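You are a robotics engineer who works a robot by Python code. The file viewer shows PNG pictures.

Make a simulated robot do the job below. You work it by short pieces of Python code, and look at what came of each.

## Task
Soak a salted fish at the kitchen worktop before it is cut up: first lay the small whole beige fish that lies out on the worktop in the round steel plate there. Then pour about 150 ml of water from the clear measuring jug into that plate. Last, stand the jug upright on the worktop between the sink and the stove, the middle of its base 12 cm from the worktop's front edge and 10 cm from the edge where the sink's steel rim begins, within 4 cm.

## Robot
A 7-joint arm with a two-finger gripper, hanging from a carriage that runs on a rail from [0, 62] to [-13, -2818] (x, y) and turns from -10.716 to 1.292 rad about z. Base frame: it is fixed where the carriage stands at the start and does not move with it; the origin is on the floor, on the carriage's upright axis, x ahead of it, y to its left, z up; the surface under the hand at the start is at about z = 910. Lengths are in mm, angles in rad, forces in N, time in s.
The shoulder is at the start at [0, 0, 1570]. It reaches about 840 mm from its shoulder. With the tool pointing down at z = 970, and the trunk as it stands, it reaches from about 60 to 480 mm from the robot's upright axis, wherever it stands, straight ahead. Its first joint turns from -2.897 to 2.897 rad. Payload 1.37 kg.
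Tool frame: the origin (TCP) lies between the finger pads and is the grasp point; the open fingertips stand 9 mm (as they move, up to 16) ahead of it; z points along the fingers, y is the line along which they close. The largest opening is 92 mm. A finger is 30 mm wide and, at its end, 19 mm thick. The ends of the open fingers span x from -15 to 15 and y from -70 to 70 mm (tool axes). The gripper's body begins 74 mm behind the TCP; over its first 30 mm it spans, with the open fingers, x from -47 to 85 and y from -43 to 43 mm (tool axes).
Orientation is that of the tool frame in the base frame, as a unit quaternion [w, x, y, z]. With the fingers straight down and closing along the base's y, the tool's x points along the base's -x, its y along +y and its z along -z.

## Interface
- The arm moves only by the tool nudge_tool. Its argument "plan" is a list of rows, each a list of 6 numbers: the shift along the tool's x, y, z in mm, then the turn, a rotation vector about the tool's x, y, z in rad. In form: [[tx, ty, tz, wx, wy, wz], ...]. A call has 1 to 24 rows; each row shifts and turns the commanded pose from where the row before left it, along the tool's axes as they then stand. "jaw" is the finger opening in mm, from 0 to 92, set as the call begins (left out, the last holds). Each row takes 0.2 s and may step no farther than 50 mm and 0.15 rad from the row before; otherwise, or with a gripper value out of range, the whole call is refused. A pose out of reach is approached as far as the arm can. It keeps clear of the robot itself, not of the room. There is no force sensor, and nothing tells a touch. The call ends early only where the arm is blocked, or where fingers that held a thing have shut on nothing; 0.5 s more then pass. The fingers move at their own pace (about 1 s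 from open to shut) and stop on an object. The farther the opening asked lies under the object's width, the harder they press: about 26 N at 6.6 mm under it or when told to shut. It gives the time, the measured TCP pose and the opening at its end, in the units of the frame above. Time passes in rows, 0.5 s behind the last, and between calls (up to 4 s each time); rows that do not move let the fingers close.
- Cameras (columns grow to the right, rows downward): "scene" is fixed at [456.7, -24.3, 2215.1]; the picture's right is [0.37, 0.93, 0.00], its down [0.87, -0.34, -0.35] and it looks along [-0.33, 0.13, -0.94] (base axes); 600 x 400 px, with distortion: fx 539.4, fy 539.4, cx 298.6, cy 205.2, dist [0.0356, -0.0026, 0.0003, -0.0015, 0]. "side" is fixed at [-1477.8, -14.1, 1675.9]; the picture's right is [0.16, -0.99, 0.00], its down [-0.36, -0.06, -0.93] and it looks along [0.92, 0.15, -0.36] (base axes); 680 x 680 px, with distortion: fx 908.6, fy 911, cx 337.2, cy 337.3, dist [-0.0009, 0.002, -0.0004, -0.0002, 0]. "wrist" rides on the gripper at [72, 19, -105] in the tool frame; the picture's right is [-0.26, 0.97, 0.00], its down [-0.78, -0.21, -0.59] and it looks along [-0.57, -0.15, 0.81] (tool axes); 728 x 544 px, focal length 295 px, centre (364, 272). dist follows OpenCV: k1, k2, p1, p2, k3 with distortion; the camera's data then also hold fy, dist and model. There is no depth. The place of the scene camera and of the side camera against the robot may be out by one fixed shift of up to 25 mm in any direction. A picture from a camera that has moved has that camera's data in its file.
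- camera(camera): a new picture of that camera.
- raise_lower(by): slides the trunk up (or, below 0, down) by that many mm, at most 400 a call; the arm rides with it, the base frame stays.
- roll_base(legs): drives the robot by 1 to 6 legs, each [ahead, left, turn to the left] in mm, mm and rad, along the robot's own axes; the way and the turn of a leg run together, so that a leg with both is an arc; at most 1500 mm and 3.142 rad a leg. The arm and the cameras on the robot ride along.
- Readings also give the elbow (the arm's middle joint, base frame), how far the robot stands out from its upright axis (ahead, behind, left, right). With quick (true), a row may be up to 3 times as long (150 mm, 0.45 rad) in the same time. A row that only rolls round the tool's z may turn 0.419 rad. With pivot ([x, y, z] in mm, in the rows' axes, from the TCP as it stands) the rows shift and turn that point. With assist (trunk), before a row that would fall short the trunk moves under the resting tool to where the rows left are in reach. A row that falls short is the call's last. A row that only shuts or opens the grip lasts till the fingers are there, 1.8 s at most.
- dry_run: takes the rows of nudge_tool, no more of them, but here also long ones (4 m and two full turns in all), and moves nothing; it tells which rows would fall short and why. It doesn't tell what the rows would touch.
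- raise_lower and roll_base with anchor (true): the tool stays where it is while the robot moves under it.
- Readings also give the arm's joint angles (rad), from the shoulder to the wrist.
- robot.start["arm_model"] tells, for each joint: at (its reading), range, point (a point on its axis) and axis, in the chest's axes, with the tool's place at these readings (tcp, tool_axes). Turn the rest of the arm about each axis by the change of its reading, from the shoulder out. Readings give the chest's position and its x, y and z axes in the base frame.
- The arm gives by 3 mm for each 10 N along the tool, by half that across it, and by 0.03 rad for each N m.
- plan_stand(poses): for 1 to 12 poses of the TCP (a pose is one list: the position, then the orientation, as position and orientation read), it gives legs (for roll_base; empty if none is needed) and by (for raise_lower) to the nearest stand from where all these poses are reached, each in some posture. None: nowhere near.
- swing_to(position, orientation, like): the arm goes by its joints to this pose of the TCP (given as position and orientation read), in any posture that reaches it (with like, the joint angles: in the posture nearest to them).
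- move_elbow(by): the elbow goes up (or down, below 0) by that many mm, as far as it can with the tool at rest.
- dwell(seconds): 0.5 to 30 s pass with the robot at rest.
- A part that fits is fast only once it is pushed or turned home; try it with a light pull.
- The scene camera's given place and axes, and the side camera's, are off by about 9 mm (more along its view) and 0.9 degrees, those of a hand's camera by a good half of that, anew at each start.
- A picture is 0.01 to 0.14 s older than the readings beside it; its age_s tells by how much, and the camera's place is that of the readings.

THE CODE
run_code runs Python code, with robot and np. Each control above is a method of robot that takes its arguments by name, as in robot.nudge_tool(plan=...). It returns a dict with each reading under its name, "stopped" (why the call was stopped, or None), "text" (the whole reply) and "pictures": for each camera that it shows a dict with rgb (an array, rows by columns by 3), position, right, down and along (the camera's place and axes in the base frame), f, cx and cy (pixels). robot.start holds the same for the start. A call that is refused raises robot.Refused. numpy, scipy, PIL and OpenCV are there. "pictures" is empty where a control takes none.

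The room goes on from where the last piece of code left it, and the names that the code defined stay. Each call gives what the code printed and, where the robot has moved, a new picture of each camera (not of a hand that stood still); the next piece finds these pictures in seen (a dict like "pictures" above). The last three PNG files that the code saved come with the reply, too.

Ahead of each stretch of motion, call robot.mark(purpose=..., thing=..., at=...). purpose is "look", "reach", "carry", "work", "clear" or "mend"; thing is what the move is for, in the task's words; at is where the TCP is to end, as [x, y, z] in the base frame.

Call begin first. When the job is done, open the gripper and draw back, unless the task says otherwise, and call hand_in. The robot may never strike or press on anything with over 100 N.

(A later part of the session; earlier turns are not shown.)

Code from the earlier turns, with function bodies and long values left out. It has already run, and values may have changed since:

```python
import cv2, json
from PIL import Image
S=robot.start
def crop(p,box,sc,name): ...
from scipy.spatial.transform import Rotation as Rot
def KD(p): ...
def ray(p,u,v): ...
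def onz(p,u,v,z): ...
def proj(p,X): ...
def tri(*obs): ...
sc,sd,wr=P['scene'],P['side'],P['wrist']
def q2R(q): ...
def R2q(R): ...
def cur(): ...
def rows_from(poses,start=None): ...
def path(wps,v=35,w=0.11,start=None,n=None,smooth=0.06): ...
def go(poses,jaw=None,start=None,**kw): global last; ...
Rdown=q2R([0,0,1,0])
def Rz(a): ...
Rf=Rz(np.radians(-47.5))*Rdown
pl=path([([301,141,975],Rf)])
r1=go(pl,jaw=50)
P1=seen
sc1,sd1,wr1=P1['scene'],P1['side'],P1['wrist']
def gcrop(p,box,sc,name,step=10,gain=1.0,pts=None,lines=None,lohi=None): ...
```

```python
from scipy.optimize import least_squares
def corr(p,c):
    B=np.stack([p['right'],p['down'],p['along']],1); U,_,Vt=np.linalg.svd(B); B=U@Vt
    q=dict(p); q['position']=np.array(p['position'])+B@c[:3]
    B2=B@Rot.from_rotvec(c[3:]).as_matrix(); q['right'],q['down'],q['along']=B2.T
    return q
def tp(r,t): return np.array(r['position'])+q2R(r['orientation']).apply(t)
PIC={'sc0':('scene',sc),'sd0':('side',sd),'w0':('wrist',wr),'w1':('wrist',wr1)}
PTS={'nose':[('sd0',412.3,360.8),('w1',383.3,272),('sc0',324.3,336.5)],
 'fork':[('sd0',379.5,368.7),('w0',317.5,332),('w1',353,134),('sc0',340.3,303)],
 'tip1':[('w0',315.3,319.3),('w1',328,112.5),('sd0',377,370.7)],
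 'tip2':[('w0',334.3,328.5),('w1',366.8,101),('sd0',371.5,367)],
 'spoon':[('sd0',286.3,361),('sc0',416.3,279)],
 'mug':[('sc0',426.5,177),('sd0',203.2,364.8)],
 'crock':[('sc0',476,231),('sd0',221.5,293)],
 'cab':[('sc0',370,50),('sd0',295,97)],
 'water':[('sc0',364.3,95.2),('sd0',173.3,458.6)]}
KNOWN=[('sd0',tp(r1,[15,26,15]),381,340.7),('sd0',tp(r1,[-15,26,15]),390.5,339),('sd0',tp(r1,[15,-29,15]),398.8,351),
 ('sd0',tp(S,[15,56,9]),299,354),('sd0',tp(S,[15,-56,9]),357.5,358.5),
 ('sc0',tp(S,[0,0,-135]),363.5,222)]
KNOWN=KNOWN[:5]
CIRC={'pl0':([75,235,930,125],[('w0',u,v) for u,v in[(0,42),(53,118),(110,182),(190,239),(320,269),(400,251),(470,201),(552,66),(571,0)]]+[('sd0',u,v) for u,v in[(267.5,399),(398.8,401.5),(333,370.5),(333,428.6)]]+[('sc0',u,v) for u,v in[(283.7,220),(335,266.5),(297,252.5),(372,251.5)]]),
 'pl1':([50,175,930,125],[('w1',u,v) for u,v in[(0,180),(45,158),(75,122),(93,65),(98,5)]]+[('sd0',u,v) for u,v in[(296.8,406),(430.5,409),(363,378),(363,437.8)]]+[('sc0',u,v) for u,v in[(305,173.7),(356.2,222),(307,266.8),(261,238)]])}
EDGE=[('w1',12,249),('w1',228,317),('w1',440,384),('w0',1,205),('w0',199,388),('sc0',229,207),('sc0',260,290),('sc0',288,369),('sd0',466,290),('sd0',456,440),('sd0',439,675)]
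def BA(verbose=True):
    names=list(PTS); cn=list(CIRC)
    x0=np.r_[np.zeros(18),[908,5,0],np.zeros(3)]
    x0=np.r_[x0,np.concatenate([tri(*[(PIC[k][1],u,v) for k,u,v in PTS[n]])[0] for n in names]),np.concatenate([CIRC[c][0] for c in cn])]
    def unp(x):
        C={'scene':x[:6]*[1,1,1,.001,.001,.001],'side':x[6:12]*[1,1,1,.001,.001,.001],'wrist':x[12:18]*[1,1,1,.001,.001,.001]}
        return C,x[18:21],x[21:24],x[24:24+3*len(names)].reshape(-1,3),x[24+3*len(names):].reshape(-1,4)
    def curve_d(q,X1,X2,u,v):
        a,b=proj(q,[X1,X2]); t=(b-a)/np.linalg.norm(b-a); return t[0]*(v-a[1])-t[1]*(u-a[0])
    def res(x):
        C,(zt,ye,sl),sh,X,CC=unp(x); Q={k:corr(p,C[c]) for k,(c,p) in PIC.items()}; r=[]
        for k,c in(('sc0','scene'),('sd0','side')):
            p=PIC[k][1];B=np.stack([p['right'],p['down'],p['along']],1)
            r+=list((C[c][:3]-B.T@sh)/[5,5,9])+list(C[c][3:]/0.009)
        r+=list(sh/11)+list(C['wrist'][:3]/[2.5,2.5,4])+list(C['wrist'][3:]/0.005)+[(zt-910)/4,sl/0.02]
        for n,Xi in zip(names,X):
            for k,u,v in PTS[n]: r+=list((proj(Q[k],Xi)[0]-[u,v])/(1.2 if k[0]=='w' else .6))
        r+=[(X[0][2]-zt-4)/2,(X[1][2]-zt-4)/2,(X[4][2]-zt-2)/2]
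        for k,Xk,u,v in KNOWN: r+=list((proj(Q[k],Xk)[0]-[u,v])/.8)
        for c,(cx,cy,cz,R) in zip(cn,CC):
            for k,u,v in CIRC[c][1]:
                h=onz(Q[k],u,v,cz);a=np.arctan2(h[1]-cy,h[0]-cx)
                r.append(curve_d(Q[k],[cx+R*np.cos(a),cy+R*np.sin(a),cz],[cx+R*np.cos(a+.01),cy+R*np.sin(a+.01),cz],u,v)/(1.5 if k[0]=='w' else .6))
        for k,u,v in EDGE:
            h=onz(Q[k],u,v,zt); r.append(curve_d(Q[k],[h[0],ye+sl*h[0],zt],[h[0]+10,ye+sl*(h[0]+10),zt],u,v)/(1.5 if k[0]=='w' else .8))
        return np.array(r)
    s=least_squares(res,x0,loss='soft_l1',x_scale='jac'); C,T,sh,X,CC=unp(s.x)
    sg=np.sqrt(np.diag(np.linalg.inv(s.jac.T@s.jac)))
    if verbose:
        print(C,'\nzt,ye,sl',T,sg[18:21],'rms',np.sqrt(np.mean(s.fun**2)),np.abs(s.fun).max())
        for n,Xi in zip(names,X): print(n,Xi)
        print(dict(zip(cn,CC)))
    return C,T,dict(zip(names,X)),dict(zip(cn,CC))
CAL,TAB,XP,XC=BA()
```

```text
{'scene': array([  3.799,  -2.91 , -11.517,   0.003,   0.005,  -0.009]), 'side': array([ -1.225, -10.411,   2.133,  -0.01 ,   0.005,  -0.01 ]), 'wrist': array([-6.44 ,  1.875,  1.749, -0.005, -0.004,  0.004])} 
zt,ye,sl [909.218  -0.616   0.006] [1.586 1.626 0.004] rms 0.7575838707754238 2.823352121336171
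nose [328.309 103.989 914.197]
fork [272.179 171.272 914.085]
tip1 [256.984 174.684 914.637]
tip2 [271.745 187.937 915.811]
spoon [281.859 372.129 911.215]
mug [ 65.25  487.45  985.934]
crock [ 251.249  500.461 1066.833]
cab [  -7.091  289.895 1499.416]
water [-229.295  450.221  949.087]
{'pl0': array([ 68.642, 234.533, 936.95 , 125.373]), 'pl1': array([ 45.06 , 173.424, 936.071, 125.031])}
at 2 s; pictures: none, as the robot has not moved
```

```python
KNOWN+=[('w1',tp(r1,[15,-26.5,14]),319,237),('w1',tp(r1,[15,26.5,14]),433,207)]
CAL,TAB,XP,XC=BA()
d=XP['fork']-XP['nose']; g=XP['nose']+0.44*d; ang=np.arctan2(d[1],d[0])-np.pi
print(g,np.degrees(ang))
Rf=Rz(ang)*Rdown
G=[float(g[0]),float(g[1]),925.0]
robot.mark(purpose='reach',thing='small beige fish',at=G)
r2=go(path([(G,Rf)],v=18),jaw=38)
```

```text
{'scene': array([ 3.606, -2.204, -8.958,  0.005,  0.005, -0.011]), 'side': array([ 1.103, -9.137,  4.609, -0.009,  0.003, -0.009]), 'wrist': array([-8.432,  0.12 ,  0.089, -0.006,  0.003,  0.002])} 
zt,ye,sl [909.398   0.063   0.008] [1.535 1.536 0.004] rms 0.8350850464569886 3.372776792095214
nose [326.837 105.178 914.483]
fork [270.046 172.445 914.549]
tip1 [254.856 175.873 915.276]
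tip2 [269.511 189.204 916.541]
spoon [279.644 372.318 911.815]
mug [ 63.173 486.91  986.644]
crock [ 248.904  500.167 1067.334]
cab [  -8.377  289.339 1498.533]
water [-230.911  449.244  949.935]
{'pl0': array([ 66.659, 234.183, 937.523, 124.976]), 'pl1': array([ 43.571, 173.666, 936.546, 124.747])}
[301.849 134.775 914.512] -49.8270427759862
time: 4.2
position: [302.2, 134.2, 926.2]
orientation: [0.0, 0.422, 0.906, -0.001]
grip_width: 38.0
joint angles: [-0.602, 0.01, 0.108, 1.171, 0.0, -1.29, 1.477]
elbow: [46.3, 32.2, 1261.1]
joints allow a turn about the tool's z of: [1.396, -4.363]
trunk travel left (down, up): [-609.0, 51.0]
robot x, y, heading: [-1.1, -0.3, 0.002]
stands out: [349.0, 94.0, 232.0, 94.0]
chest position: [1.7, -0.5, 1569.5]
chest axes: [[1.0, 0.0, 0.0], [0.0, 1.0, 0.0], [0.0, 0.0, 1.0]]
at 4 s; pictures: scene, wrist, side
```

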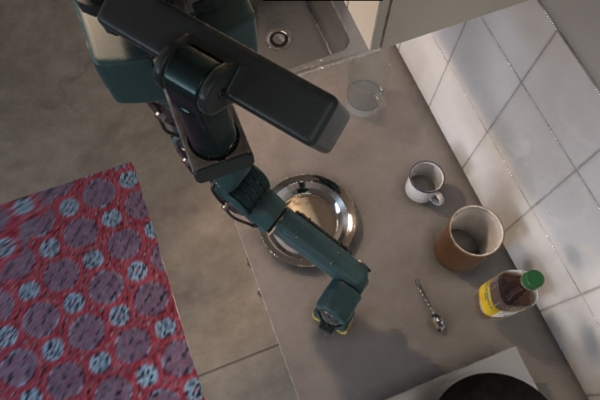

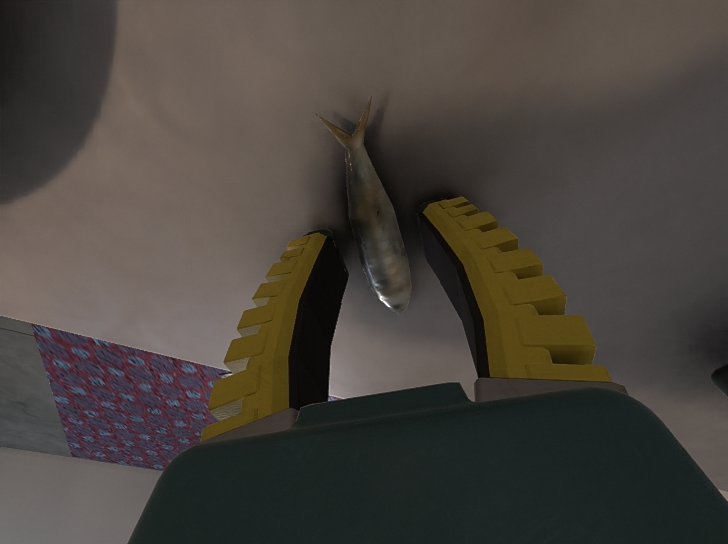

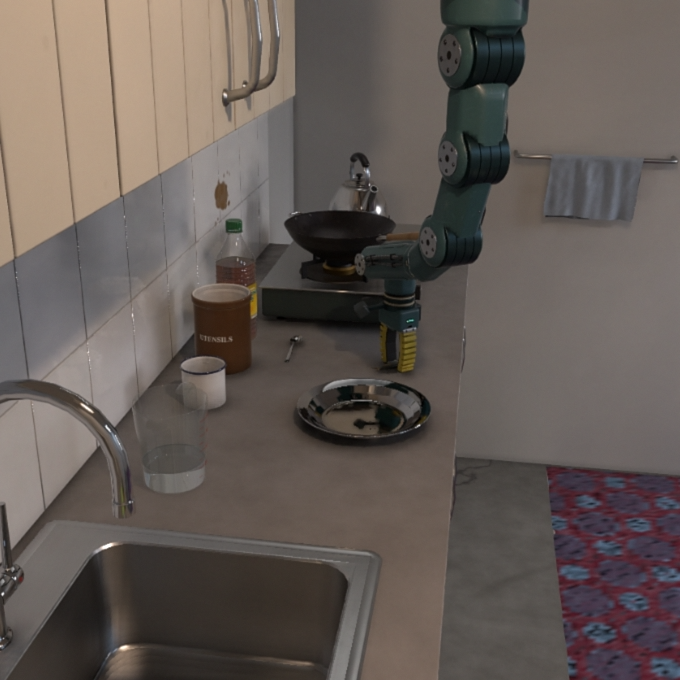

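```python
P2=seen
last=r3=robot.nudge_tool(plan=[[0]*6],jaw=14); print(last['text'])
```

```text
time: 5.2
position: [303.1, 134.1, 925.9]
orientation: [-0.001, 0.423, 0.906, -0.001]
grip_width: 18.0
joint angles: [-0.6, 0.014, 0.106, 1.166, 0.0, -1.286, 1.475]
elbow: [45.9, 32.5, 1263.1]
joints allow a turn about the tool's z of: [1.396, -4.363]
trunk travel left (down, up): [-609.0, 51.0]
robot x, y, heading: [-1.1, -0.3, 0.002]
stands out: [350.0, 94.0, 232.0, 94.0]
chest position: [1.8, -0.6, 1569.5]
chest axes: [[1.0, 0.0, 0.0002], [0.0, 1.0, -0.0001], [-0.0002, 0.0001, 1.0]]
at 5 s; pictures: scene, wrist, side
```

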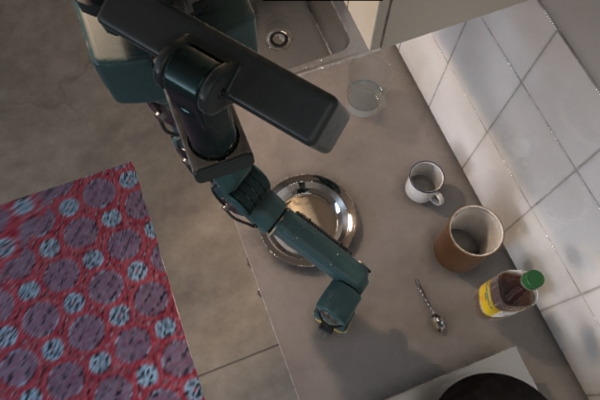

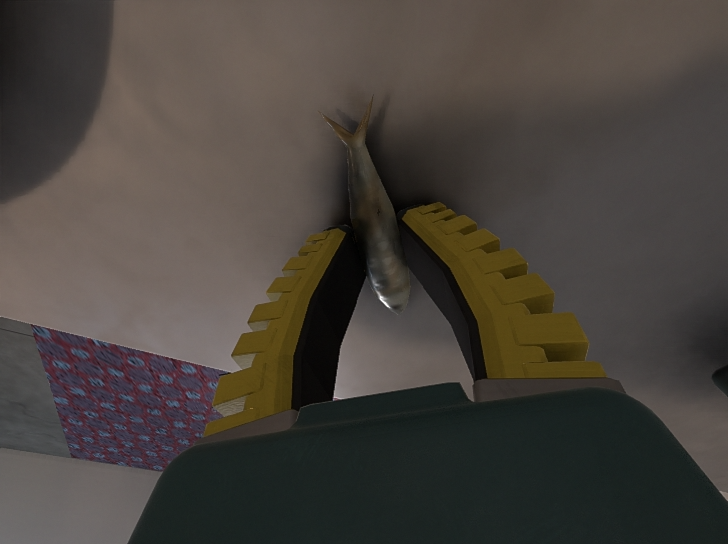

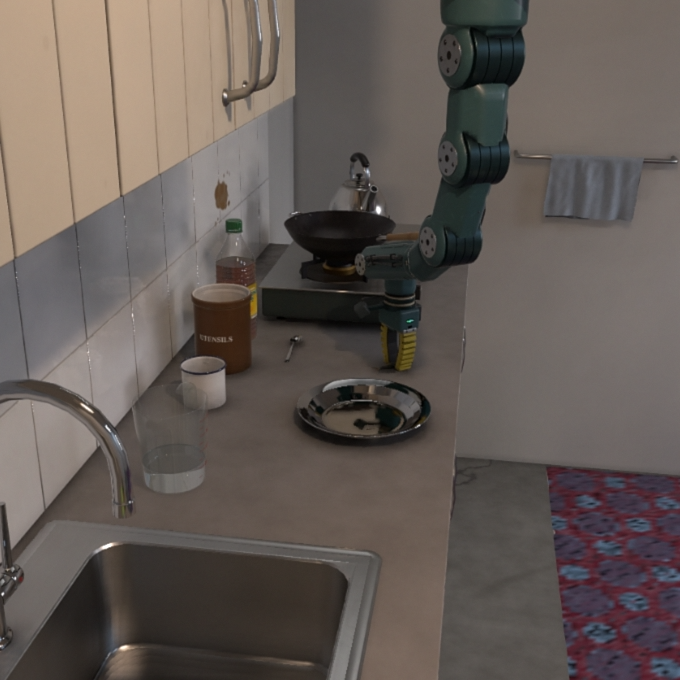

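```python
robot.mark(purpose='carry',thing='small beige fish',at=[44,174,929])
Rp=Rz(np.radians(-10))*Rdown
pl=path([([298,135,995],Rf),([70,172,995],Rp),([44,174,970],Rp)],v=32)
print(len(pl),robot.dry_run(plan=rows_from(pl))['text'])
print(np.array([p for p,_ in pl]))
r4=go(pl)
```

```text
13 every row is in reach
[[302.459 134.213 934.495]
 [300.754 134.511 955.206]
 [294.666 135.527 981.756]
 [275.087 138.717 993.577]
 [245.957 143.445 994.972]
 [215.574 148.376 995.   ]
 [185.166 153.311 995.   ]
 [154.758 158.245 995.   ]
 [124.355 163.178 994.987]
 [ 94.243 167.997 994.22 ]
 [ 66.673 171.818 986.873]
 [ 50.398 173.448 975.478]
 [ 44.    174.    970.   ]]
time: 8.2
position: [40.4, 173.1, 968.6]
orientation: [0.003, 0.086, 0.996, 0.002]
grip_width: 17.9
joint angles: [-1.691, -0.599, 0.223, 1.74, -0.009, -1.363, 1.866]
elbow: [14.4, -109.5, 1282.0]
joints allow a turn about the tool's z of: [1.047, -4.887]
trunk travel left (down, up): [-609.0, 51.0]
robot x, y, heading: [-1.1, -0.3, 0.002]
stands out: [290.0, 94.0, 226.0, 172.0]
chest position: [1.7, -0.5, 1569.5]
chest axes: [[1.0, 0.0, 0.0], [0.0, 1.0, 0.0], [0.0, 0.0, 1.0]]
at 8 s; pictures: scene, wrist, side
```

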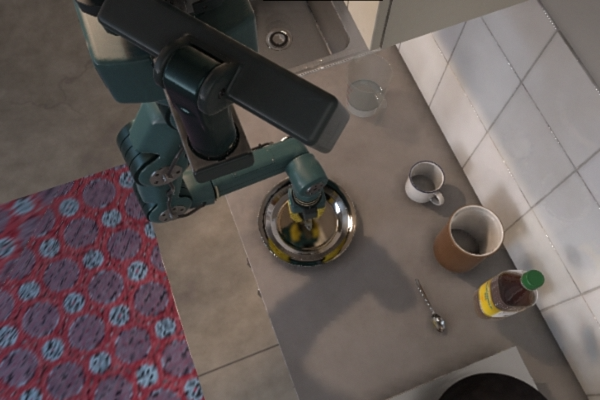

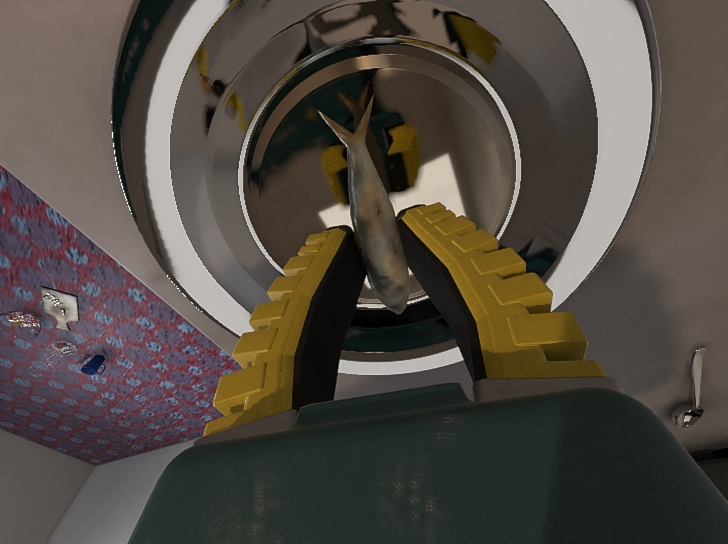

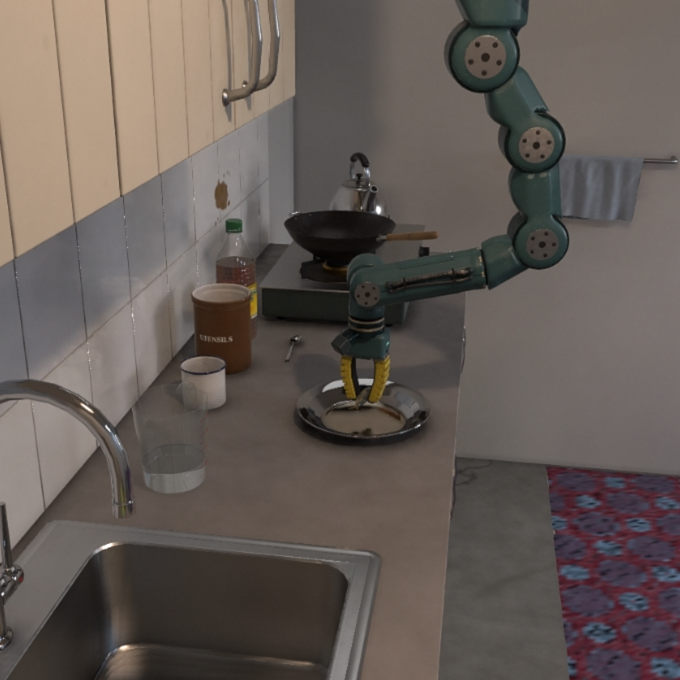

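```python
P4=seen
r5=go(path([([42,173.5,928],Rp)],v=16))
robot.mark(purpose='clear',thing='small beige fish',at=[42,174,1000])
last=r6=robot.nudge_tool(plan=[[0]*6],jaw=36); print(last['text'])
```

```text
time: 9.4
position: [43.2, 171.3, 928.2]
orientation: [0.0, 0.087, 0.996, 0.003]
grip_width: 18.2
joint angles: [-1.67, -0.524, 0.169, 1.602, 0.0, -1.243, 1.843]
elbow: [11.4, -96.6, 1278.0]
joints allow a turn about the tool's z of: [1.047, -4.712]
trunk travel left (down, up): [-609.0, 51.0]
robot x, y, heading: [-1.1, -0.3, 0.002]
stands out: [290.0, 94.0, 225.0, 162.0]
chest position: [1.8, -0.6, 1569.6]
chest axes: [[1.0, 0.0, 0.0002], [0.0, 1.0, -0.0001], [-0.0002, 0.0001, 1.0]]
time: 10.4
position: [43.3, 172.3, 927.9]
orientation: [0.001, 0.086, 0.996, 0.001]
grip_width: 35.1
joint angles: [-1.67, -0.522, 0.171, 1.602, 0.0, -1.248, 1.841]
elbow: [8.1, -98.4, 1276.8]
joints allow a turn about the tool's z of: [1.047, -4.712]
trunk travel left (down, up): [-609.0, 51.0]
robot x, y, heading: [-1.1, -0.3, 0.002]
stands out: [290.0, 94.0, 226.0, 161.0]
chest position: [1.8, -0.4, 1569.4]
chest axes: [[1.0, 0.0, 0.0001], [0.0, 1.0, 0.0001], [-0.0001, -0.0001, 1.0]]
at 10 s; pictures: scene, wrist, side
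```

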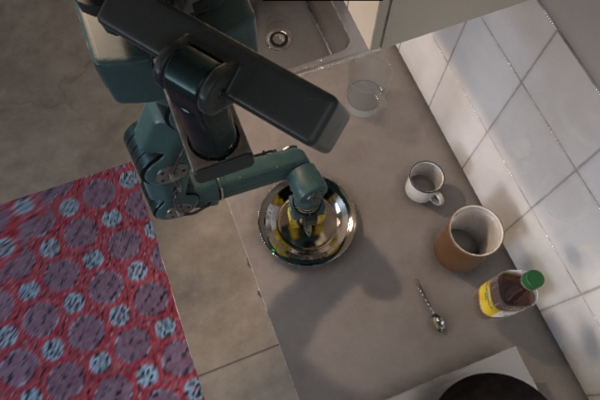

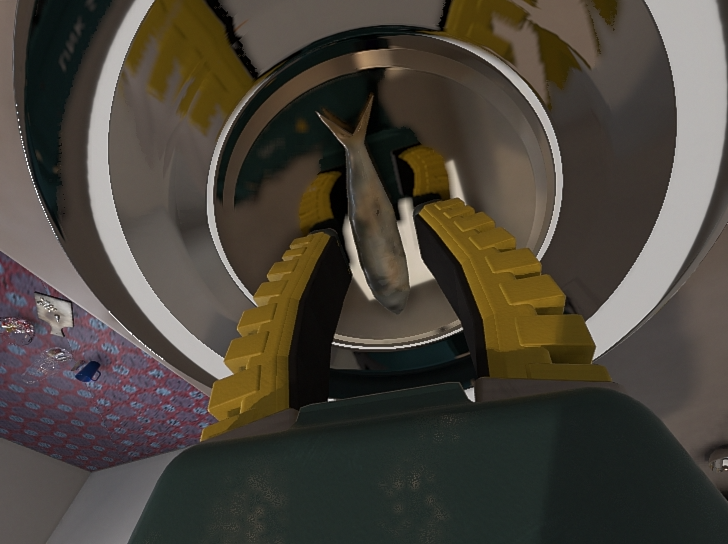

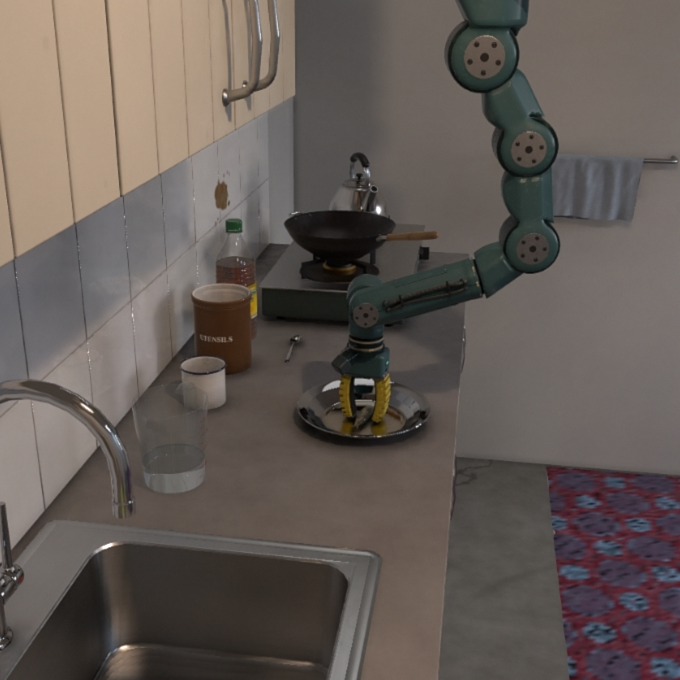

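```python
P6=seen
def avg(cam,n=8):
    L=[robot.camera(camera=cam) for i in range(n)]
    p=dict(L[-1]['pictures'][cam]); A=np.stack([l['pictures'][cam]['rgb'].astype(np.float32) for l in L])
    p['rgb']=A.mean(0); print(cam,'noise',A.std(0).mean(),L[-1].get('time')); return p
sdA=avg('side',10); scA=avg('scene',10)
gcrop(sdA,(120,370,225,500),9,'a.png',lohi=(50,140))
gcrop(scA,(335,40,405,130),12,'b.png',lohi=(80,150))
```

```text
side noise 0.73315716 None
scene noise 0.7635026 None
at 10 s; pictures: a.png, b.png
```

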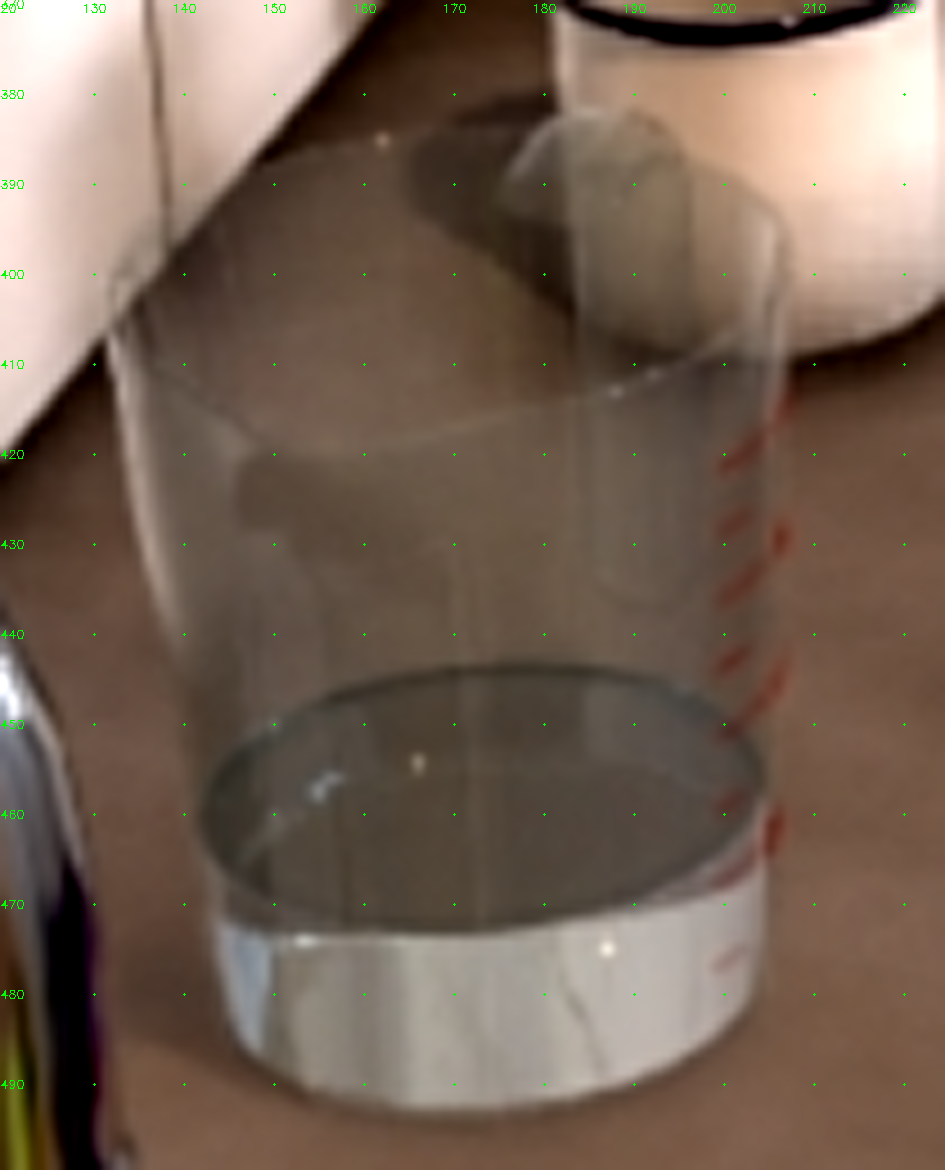

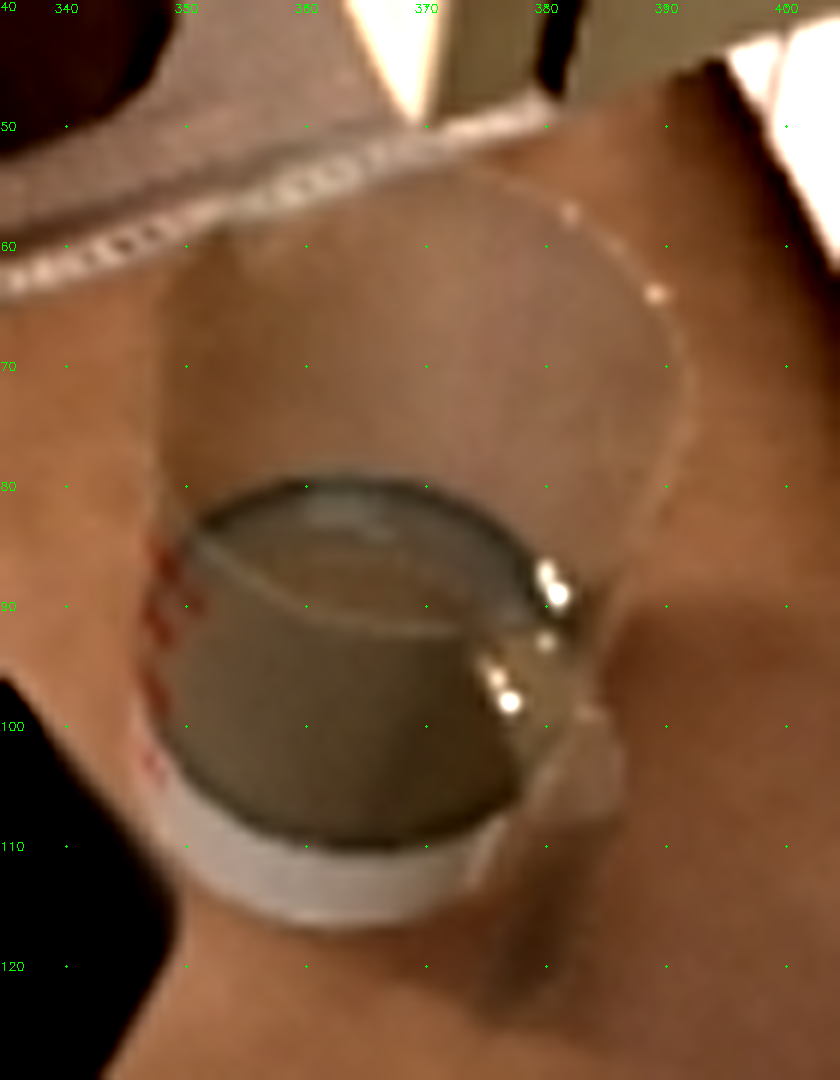

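```python
PIC['w2']=('wrist',P2['wrist']);PIC['w4']=('wrist',P4['wrist'])
PTS['nose'].append(('w2',399.5,312.5));PTS['fork'].append(('w2',353.5,142));PTS['tip1'].append(('w2',314,112));PTS['tip2'].append(('w2',372.5,94))
CIRC['pl1'][1].extend([('w4',u,v) for u,v in[(129,2),(111,120),(122,185),(165,274),(607,252),(650,164),(661,88),(651,2)]])
CIRC['wat']=([-230,450,948,52],[('sd0',u,v) for u,v in[(141.7,460.5),(204.7,456),(178,443.2),(168,473.4),(150,449.5),(200,448.7),(190,470.2),(150,470.5)]]+[('sc0',u,v) for u,v in[(363,79),(365,110.5),(351,83.3),(377,84),(376,107),(350,102.5),(382.5,93)]])
CIRC['wbot']=([-230,450,912,50],[('sd0',u,v) for u,v in[(170,492.6),(150,488.3),(190,490),(200,484.5),(160,491.8),(180,492.1)]]+[('sc0',u,v) for u,v in[(362,116.6),(352,112.5),(370,115.3)]])
CIRC['rim']=([-230,450,1050,60],[('sd0',u,v) for u,v in[(131.6,402),(207.3,397.5),(170,383.2),(150,387.2),(200,389),(190,412.5),(200,408)]]+[('sc0',u,v) for u,v in[(392.4,72),(347.8,72),(370,92.8),(360,91),(382.3,56.6),(389.5,63.6),(351,85)]])
PTS.pop('water')
CAL,TAB,XP,XC=BA()
cs,cd=corr(scA,CAL['scene']),corr(sdA,CAL['side'])
print('handle outer top', tri((cs,383,105),(cd,189,386)), 'handle bottom',tri((cs,378,121),(cd,191.5,434)))
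for x in(-150,-135,-120):
    for u,v in[(183.5,400),(196.5,400),(185.5,432),(197.5,432),(191,437),(187,382)]:
        o,d=ray(cd,u,v); print((u,v),o+d*(x-o[0])/d[0],end='; ')
    print()
print([onz(cs,u,v,1035) for u,v in[(379,108),(386.5,106),(373,93),(381,91)]])
print('spout',onz(cd,155,420,1052))
print('sink',[onz(cd,u,v,910) for u,v in [(52,520),(200,535),(372,551)]],[onz(cs,u,v,910) for u,v in [(298,77),(340,64),(380,50.5)]])
```

```text
{'scene': array([  6.526,  -6.701, -12.732,   0.002,   0.003,  -0.01 ]), 'side': array([ -4.314, -10.666,  -1.262,  -0.01 ,   0.006,  -0.011]), 'wrist': array([-8.228,  0.147,  0.519, -0.005,  0.001,  0.003])} 
zt,ye,sl [908.938  -0.006   0.006] [1.476 1.319 0.003] rms 0.8003358612580096 3.291270860034801
nose [326.96  104.283 915.01 ]
fork [270.189 172.445 914.171]
tip1 [254.185 175.909 915.467]
tip2 [269.78  189.176 916.085]
spoon [279.846 372.907 911.25 ]
mug [ 62.703 488.188 986.136]
crock [ 248.818  501.48  1067.117]
cab [  -9.713  291.417 1500.182]
{'pl0': array([ 66.4  , 234.261, 937.103, 125.177]), 'pl1': array([ 42.961, 174.509, 936.253, 125.499]), 'wat': array([-233.063,  450.646,  951.246,   50.248]), 'wbot': array([-234.209,  449.277,  916.701,   49.5  ]), 'rim': array([-230.255,  451.481, 1054.972,   59.33 ])}
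handle outer top (array([-140.49 ,  450.004, 1037.946]), [0.9, 0.9]) handle bottom (array([-144.005,  450.278,  949.52 ]), [2.3, 2.3])
(183.5, 400) [-150.     456.9   1015.397]; (196.5, 400) [-150.     434.1   1017.415]; (185.5, 432) [-150.     456.537  954.921]; (197.5, 432) [-150.     435.179  956.959]; (191, 437) [-150.     447.213  946.205]; (187, 382) [-150.     449.039 1049.333]; 
(183.5, 400) [-135.     462.175 1007.806]; (196.5, 400) [-135.     439.118 1009.847]; (185.5, 432) [-135.     461.809  946.647]; (197.5, 432) [-135.     440.209  948.708]; (191, 437) [-135.     452.379  937.832]; (187, 382) [-135.     454.226 1042.127]; 
(183.5, 400) [-120.     467.451 1000.216]; (196.5, 400) [-120.     444.135 1002.28 ]; (185.5, 432) [-120.     467.08   938.372]; (197.5, 432) [-120.     445.239  940.456]; (191, 437) [-120.     457.545  929.459]; (187, 382) [-120.     459.413 1034.92 ]; 
[array([-137.872,  438.977, 1035.   ]), array([-136.379,  459.2  , 1035.   ]), array([-183.817,  442.606, 1035.   ]), array([-181.915,  464.263, 1035.   ])]
spout [-297.044  452.201 1052.   ]
sink [array([-378.577,  595.683,  910.   ]), array([-377.284,  363.141,  910.   ]), array([-372.443,  106.401,  910.   ])] [array([-376.526,  310.857,  910.   ]), array([-374.411,  440.675,  910.   ]), array([-375.758,  568.265,  910.   ])]
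at 10 s; pictures: none, as the robot has not moved
```

```python
def totool(p,r):
    R=q2R(r['orientation']).inv(); q=dict(p)
    q['position']=R.apply(np.array(p['position'])-r['position'])
    for k in('right','down','along'): q[k]=R.apply(p[k])
    return q
def onx(p,u,v,x):
    o,d=ray(p,u,v); return o+d*(x-o[0])/d[0]
wt=totool(corr(P4['wrist'],CAL['wrist']),r4)
gcrop(P4['wrist'],(260,180,540,420),4,'a.png',gain=2.5,step=20)
for u,v in[(397,213),(440,262),(468,312),(476,378),(352,228),(322,280),(304,335),(299,405)]: print((u,v),onx(wt,u,v,15))
AM=S['arm_model']; q0=np.array(AM['at']); AX=np.array(AM['axis']); AX/=np.linalg.norm(AX,axis=1)[:,None]; PT=np.array(AM['point']); LIM=np.array(AM['range'])
def fk(q,chest):
    R=np.eye(3); t=np.array(chest,float); J=[]
    for i in range(7):
        J.append(R@PT[i]+t); Ri=Rot.from_rotvec(AX[i]*(q[i]-q0[i])).as_matrix()
        t=t+R@(PT[i]-Ri@PT[i]); R=R@Ri
    return R@np.array(AM['tcp'])+t,Rot.from_matrix(R@np.array(AM['tool_axes']).T),np.array(J)
print(fk(last['joint angles'],last['chest position'])[0],last['position'])
def ik(p,R,qs,chest):
    qs=np.clip(qs,LIM[:,0]+.03,LIM[:,1]-.03)
    def f(q):
        a,b,_=fk(q,chest); return np.r_[a-p,300*(b.inv()*R).as_rotvec(),2*(q-qs)]
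    s=least_squares(f,qs,bounds=(LIM[:,0]+.02,LIM[:,1]-.02)); return s.x,np.linalg.norm(s.fun[:6])
def Rt(pitch,yaw=0): return Rz(np.radians(yaw))*Rot.from_euler('y',np.radians(90-pitch))*Rdown
print(Rt(10).as_matrix())
poses=[([-70,450,1040],Rt(15)),([-132,450,1012],Rt(12)),([-120,440,1070],Rt(12)),([205,174,1138],Rt(57)),([136,174,1125],Rt(90)),([-187,168,1012],Rt(12,30))]
print(robot.plan_stand(poses=[list(map(float,p))+R2q(R) for p,R in poses])['text'])
for dz in(-80,-120,-160,-200):
    q=np.array([-1.4,0.2,0.2,0.8,1.3,-1.5,1.0]);print(dz)
    for p,R in poses:
        q,e=ik(np.array(p,float),R,q,[1.7,-.5,1569.5+dz]); print('  ',q,round(e,1))
```

```text
(397, 213) [15.    11.457 14.668]
(440, 262) [ 15.     21.351 -26.743]
(468, 312) [ 15.     23.524 -49.825]
(476, 378) [ 15.     19.99  -68.015]
(352, 228) [15.    -8.848 11.138]
(322, 280) [ 15.    -18.79  -22.217]
(304, 335) [ 15.    -21.334 -46.713]
(299, 405) [ 15.    -18.913 -67.857]
[ 45.301 172.434 928.008] [43.3, 172.3, 927.9]
[[-0.174  0.    -0.985]
 [ 0.     1.     0.   ]
 [ 0.985  0.    -0.174]]
legs: None
by: None
-80
   [-1.303  0.613  0.096  0.583  1.241 -1.746  1.227] 0.0
   [-1.42   0.813 -0.217  0.531  1.313 -1.603  1.105] 6.1
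   [-1.385  0.423  0.031  1.074  1.35  -1.744  1.489] 0.0
   [-0.651 -0.279  1.638  0.173  0.373 -1.987  0.724] 65.7
   [-1.193 -1.132  1.35   1.711  0.    -1.929  1.192] 0.1
   [-1.642 -0.486  0.866  0.94   1.234 -1.942  1.208] 0.0
-120
   [-1.299  0.387  0.351  0.754  1.28  -1.811  1.42 ] 0.0
   [-1.417  0.442  0.242  0.68   1.333 -1.675  1.335] 0.0
   [-1.383  0.197  0.482  0.937  1.366 -1.764  1.576] 0.0
   [-0.697 -0.68   1.638  0.783  0.399 -1.987  0.846] 99.5
   [-1.19  -1.132  1.401  1.747 -0.006 -1.987  1.188] 15.9
   [-1.634 -0.622  1.026  1.018  1.272 -1.981  1.31 ] 0.0
-160
   [-1.294  0.276  0.488  0.874  1.318 -1.855  1.565] 0.0
   [-1.414  0.281  0.42   0.832  1.353 -1.716  1.501] 0.0
   [-1.379  0.12   0.601  1.018  1.392 -1.791  1.699] 0.0
   [-0.736 -0.932  1.638  1.174  0.419 -1.987  0.942] 129.3
   [-1.185 -1.132  1.456  1.742 -0.018 -1.987  1.177] 44.9
   [-1.633 -0.807  1.371  0.876  1.279 -1.987  1.328] 0.1
-200
   [-1.289  0.209  0.593  0.963  1.356 -1.889  1.693] 0.0
   [-1.411  0.188  0.541  0.941  1.375 -1.747  1.636] 0.0
   [-1.376  0.073  0.693  1.088  1.419 -1.813  1.815] 0.0
   [-0.773 -1.121  1.638  1.468  0.433 -1.987  1.024] 155.8
   [-1.172 -1.132  1.583  1.652 -0.029 -1.987  1.159] 72.8
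   [-1.637 -0.968  1.638  0.797  1.29  -1.987  1.358] 2.6
at 10 s; pictures: scene, wrist, side, a.png
```

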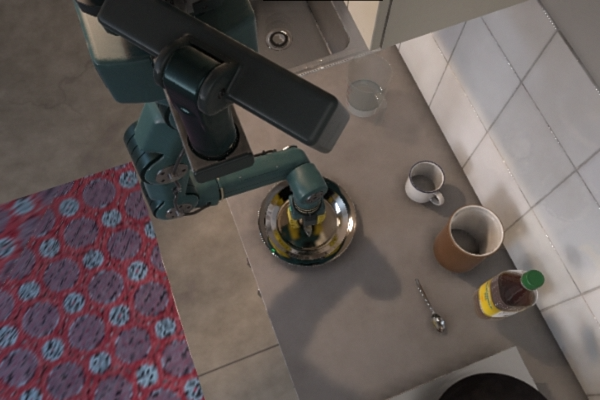

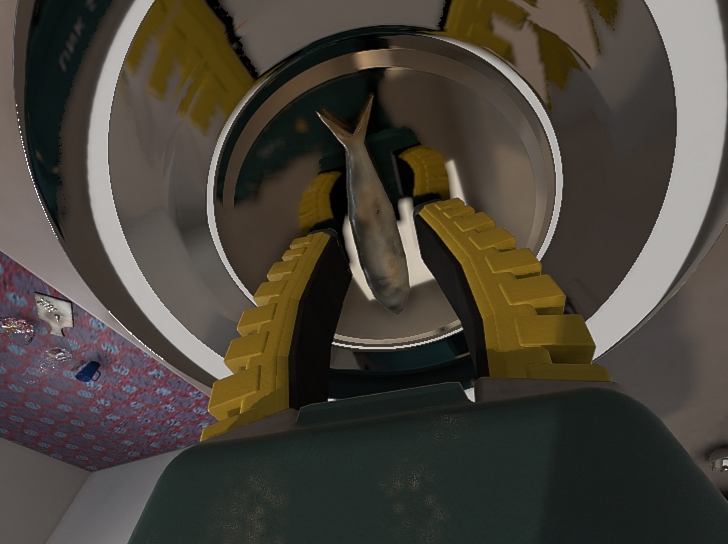

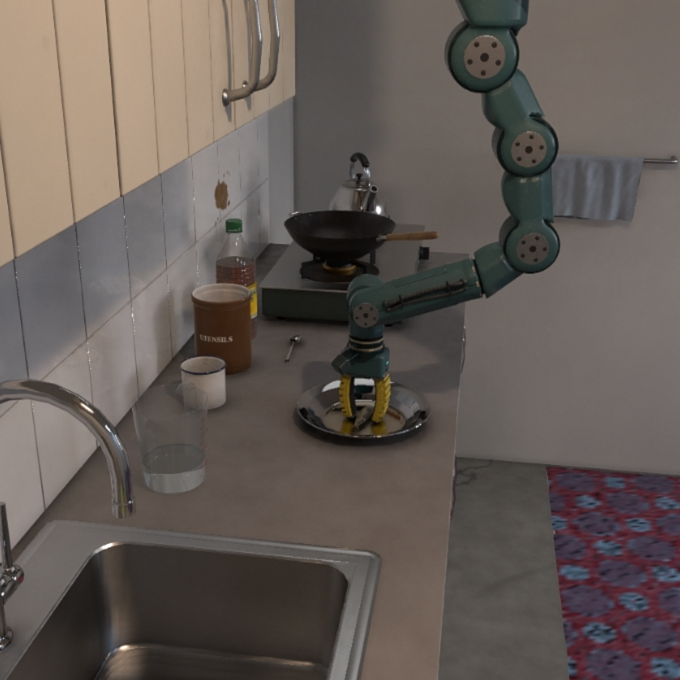

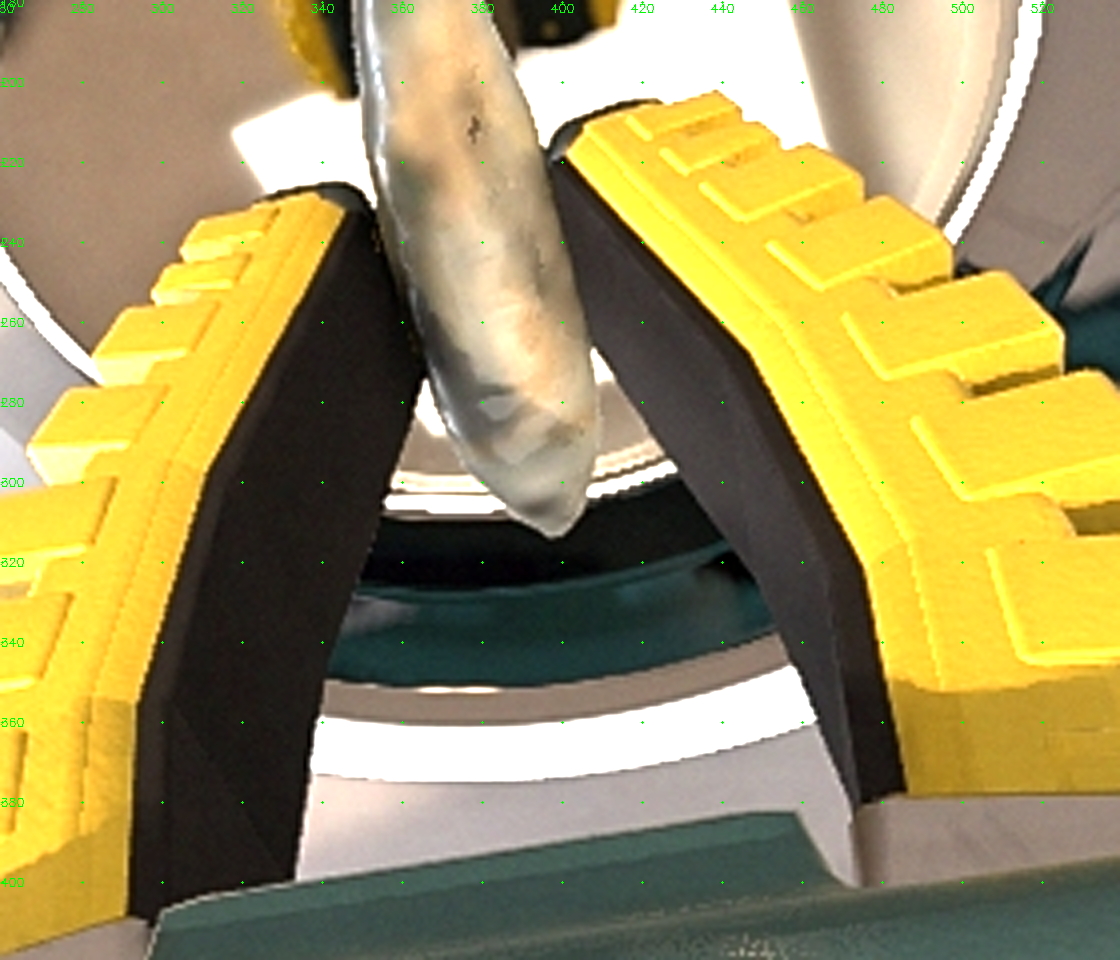

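```python
def Ry(d): return Rot.from_euler('y',np.radians(d))
def pourpose(lip,tilt,yaw=0,gp=10,off=np.array([163,0,-43.])):
    Rj=Rz(np.radians(yaw))*Ry(-tilt); return np.array(lip)+Rj.apply(off),Rj*Rt(gp)
for dy,dz,yaw in[(-280,-110,0),(-220,-110,0),(0,40,0),(0,40,-20)]:
    print(dy,dz,yaw); q=np.array([-1.4,0.2,0.4,0.9,1.3,-1.7,1.4])
    for lip,t in[([-200,174,1110],0),([-50,174,1090],25),([50,174,1045],45),([65,174,1005],62),([65,174,980],77)]:
        p,R=pourpose(lip,t,yaw); q,e=ik(p,R,q,[1.7,-.5+dy,1569.5+dz]); print('  ',t,p,q,round(e,1))
    q,e=ik(np.array([-177,118,1012.]),Rt(10),np.array([-1.4,0.2,0.4,0.9,1.3,-1.7,1.4]),[1.7,-.5+dy,1569.5+dz]); print('   place',q,round(e,1))
pl=path([([42,176,1005],Rp),([-85,450,1142],Rt(22))],v=34,w=0.105)
print(len(pl),robot.dry_run(plan=rows_from(pl))['text'])
q=np.array(last['joint angles'])
for p,R in pl:
    q,e=ik(p,R,q,last['chest position']); print(p,q,round(e,1),fk(q,last['chest position'])[2][5])
```

```text
-280 -110 0
   0 [ -37.  174. 1067.] [-1.22   0.535  0.229  0.675  1.341 -1.889  1.371] 0.0
   25 [ 115.901  174.    1119.916] [-1.062  0.615  0.706  0.259  0.898 -1.987  1.269] 0.0
   45 [ 195.664  174.    1129.853] [-1.046  0.676  0.707  0.314  0.569 -1.969  1.199] 0.0
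   62 [ 179.491  174.    1128.733] [-1.185  0.391  0.943  0.514  0.314 -1.952  1.287] 0.0
   77 [ 143.565  174.    1129.149] [-1.371  0.192  1.057  0.664  0.055 -1.922  1.39 ] 0.0
   place [-1.496  0.122  0.39   0.915  1.387 -1.619  1.416] 0.0
-220 -110 0
   0 [ -37.  174. 1067.] [-1.167  0.145  0.482  0.945  1.382 -1.968  1.498] 0.0
   25 [ 115.901  174.    1119.916] [-1.01   0.268  1.228  0.055  0.87  -1.987  1.207] 8.7
   45 [ 195.664  174.    1129.853] [-0.988  0.351  1.212  0.118  0.551 -1.986  1.136] 0.0
   62 [ 179.491  174.    1128.733] [-1.136  0.055  1.471  0.256  0.301 -1.903  1.218] 0.0
   77 [ 143.565  174.    1129.149] [-1.343 -0.208  1.628  0.396  0.053 -1.828  1.356] 0.0
   place [-1.483 -0.161  0.491  1.156  1.389 -1.643  1.472] 0.0
0 40 0
   0 [ -37.  174. 1067.] [-0.898 -0.312  0.826  0.448  1.001 -1.987  0.777] 0.1
   25 [ 115.901  174.    1119.916] [-0.677 -0.395  1.403  0.215  0.596 -1.987  0.7  ] 0.0
   45 [ 195.664  174.    1129.853] [-0.651 -0.442  1.505  0.319  0.372 -1.869  0.672] 0.0
   62 [ 179.491  174.    1128.733] [-0.812 -0.881  1.638  0.704  0.227 -1.678  0.811] 0.0
   77 [ 143.565  174.    1129.149] [-1.112 -1.132  1.409  1.248  0.047 -1.549  1.11 ] 0.0
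   place [-1.365 -0.37   0.215  1.056  1.306 -1.621  0.876] 0.0
0 40 -20
   0 [ -46.83   118.251 1067.   ] [-0.492 -0.688  1.016  0.569  0.932 -1.987  0.69 ] 0.1
   25 [ 105.896  117.259 1119.916] [-0.372 -0.77   1.512  0.51   0.633 -1.987  0.755] 0.0
   45 [ 186.879  124.18  1129.853] [-0.433 -0.75   1.576  0.596  0.435 -1.855  0.813] 0.0
   62 [ 172.586  134.842 1128.733] [-0.668 -1.104  1.638  0.929  0.266 -1.629  1.01 ] 0.0
   77 [ 138.827  147.129 1129.149] [-1.067 -1.132  1.211  1.489  0.052 -1.577  1.416] 0.1
   place [-1.365 -0.37   0.215  1.056  1.306 -1.621  0.876] 0.0
16 every row is in reach
[ 43.123 172.789 937.205] [-1.685 -0.541  0.185  1.635 -0.002 -1.277  1.858] 0.0 [  42.742  172.428 1160.203]
[ 42.567 174.247 959.536] [-1.684 -0.58   0.219  1.71   0.    -1.348  1.857] 0.0 [  42.704  173.97  1182.533]
[ 40.257 179.551 989.277] [-1.671 -0.615  0.266  1.798  0.018 -1.444  1.841] 0.0 [  44.393  179.091 1212.236]
[  33.81   193.628 1010.416] [-1.629 -0.603  0.307  1.835  0.076 -1.528  1.79 ] 0.0 [  50.916  192.197 1232.753]
[  23.876  215.1   1024.305] [-1.571 -0.551  0.338  1.826  0.169 -1.6    1.729] 0.0 [  61.399  212.228 1244.105]
[  13.013  238.539 1036.265] [-1.517 -0.484  0.362  1.795  0.272 -1.665  1.683] 0.0 [  72.599  234.38  1251.115]
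[   2.075  262.136 1048.068] [-1.474 -0.411  0.379  1.751  0.378 -1.72   1.656] 0.0 [  83.276  257.023 1255.695]
[  -8.864  285.737 1059.869] [-1.438 -0.335  0.388  1.696  0.484 -1.765  1.642] 0.0 [  93.117  280.025 1258.101]
[ -19.803  309.338 1071.669] [-1.41  -0.254  0.39   1.631  0.591 -1.796  1.635] 0.0 [ 101.899  303.387 1258.437]
[ -30.742  332.939 1083.47 ] [-1.388 -0.169  0.384  1.556  0.697 -1.815  1.631] 0.0 [ 109.412  327.113 1256.824]
[ -41.681  356.54  1095.27 ] [-1.372 -0.078  0.37   1.471  0.801 -1.822  1.626] 0.0 [ 115.46   351.202 1253.407]
[ -52.62   380.141 1107.071] [-1.362  0.019  0.346  1.376  0.902 -1.819  1.614] 0.0 [ 119.863  375.647 1248.345]
[ -63.559  403.742 1118.871] [-1.356  0.126  0.31   1.268  1.    -1.808  1.593] 0.0 [ 122.456  400.44  1241.82 ]
[ -74.498  427.343 1130.672] [-1.356  0.248  0.26   1.144  1.095 -1.79   1.556] 0.0 [ 123.097  425.567 1234.025]
[ -81.937  443.392 1138.696] [-1.358  0.343  0.215  1.046  1.156 -1.776  1.519] 0.0 [ 122.354  442.84  1228.104]
[ -85.  450. 1142.] [-1.36   0.387  0.193  1.     1.181 -1.77   1.499] 0.0 [ 121.761  449.996 1225.54 ]
at 10 s; pictures: scene, wrist, side
```

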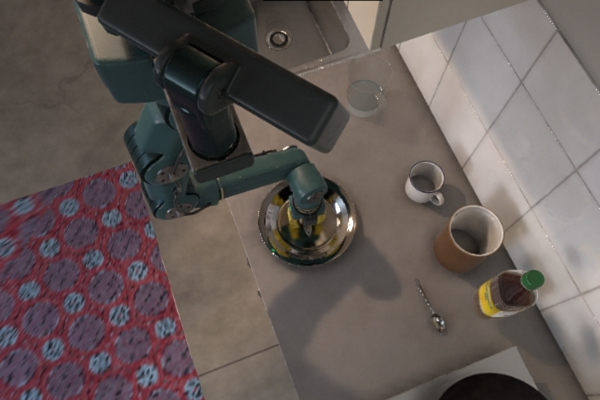

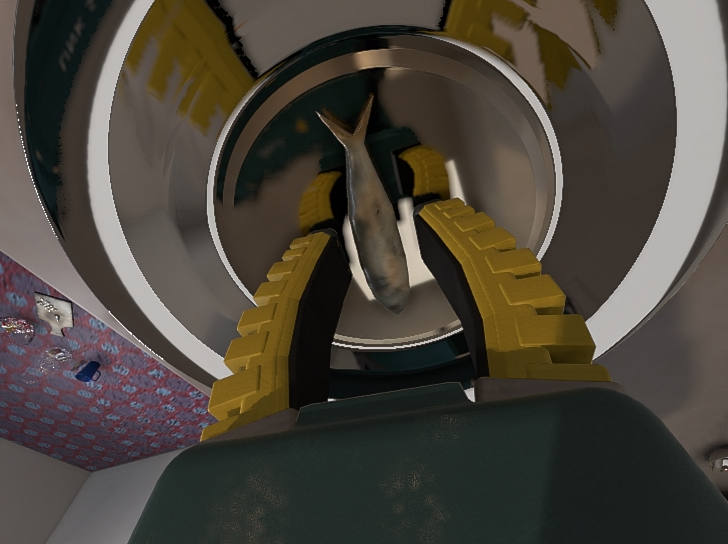

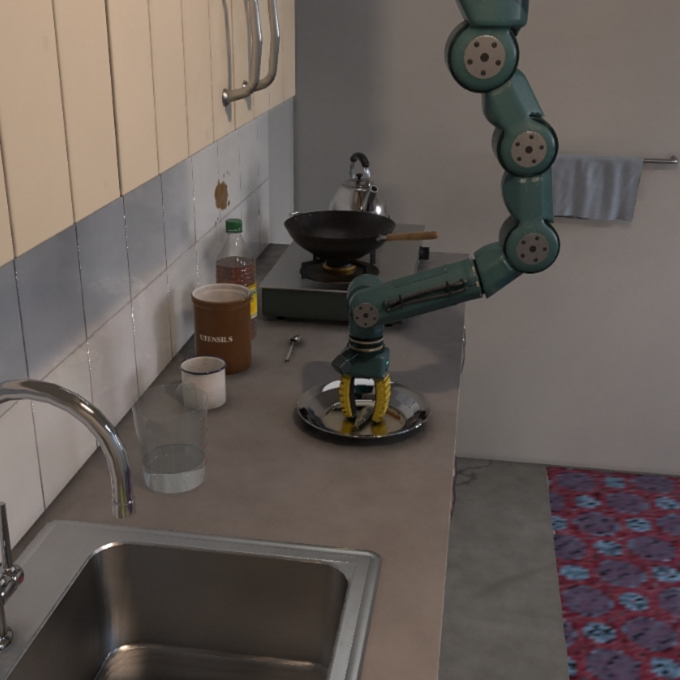

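```python
robot.mark(purpose='reach',thing='clear measuring jug',at=[-133,450,1012])
r7=go(pl,jaw=56)
```

```text
time: 14.1
position: [-83.0, 449.1, 1142.6]
orientation: [-0.561, 0.0, 0.828, -0.001]
grip_width: 57.2
joint angles: [-1.353, 0.387, 0.218, 0.955, 1.182, -1.772, 1.48]
elbow: [37.8, 170.3, 1318.1]
joints allow a turn about the tool's z of: [1.571, -4.363]
trunk travel left (down, up): [-609.0, 51.0]
robot x, y, heading: [-1.1, -0.3, 0.002]
stands out: [290.0, 104.0, 498.0, 94.0]
chest position: [1.7, -0.5, 1569.4]
chest axes: [[1.0, 0.0, 0.0], [0.0, 1.0, 0.0], [0.0, 0.0, 1.0]]
at 14 s; pictures: scene, wrist, side
```

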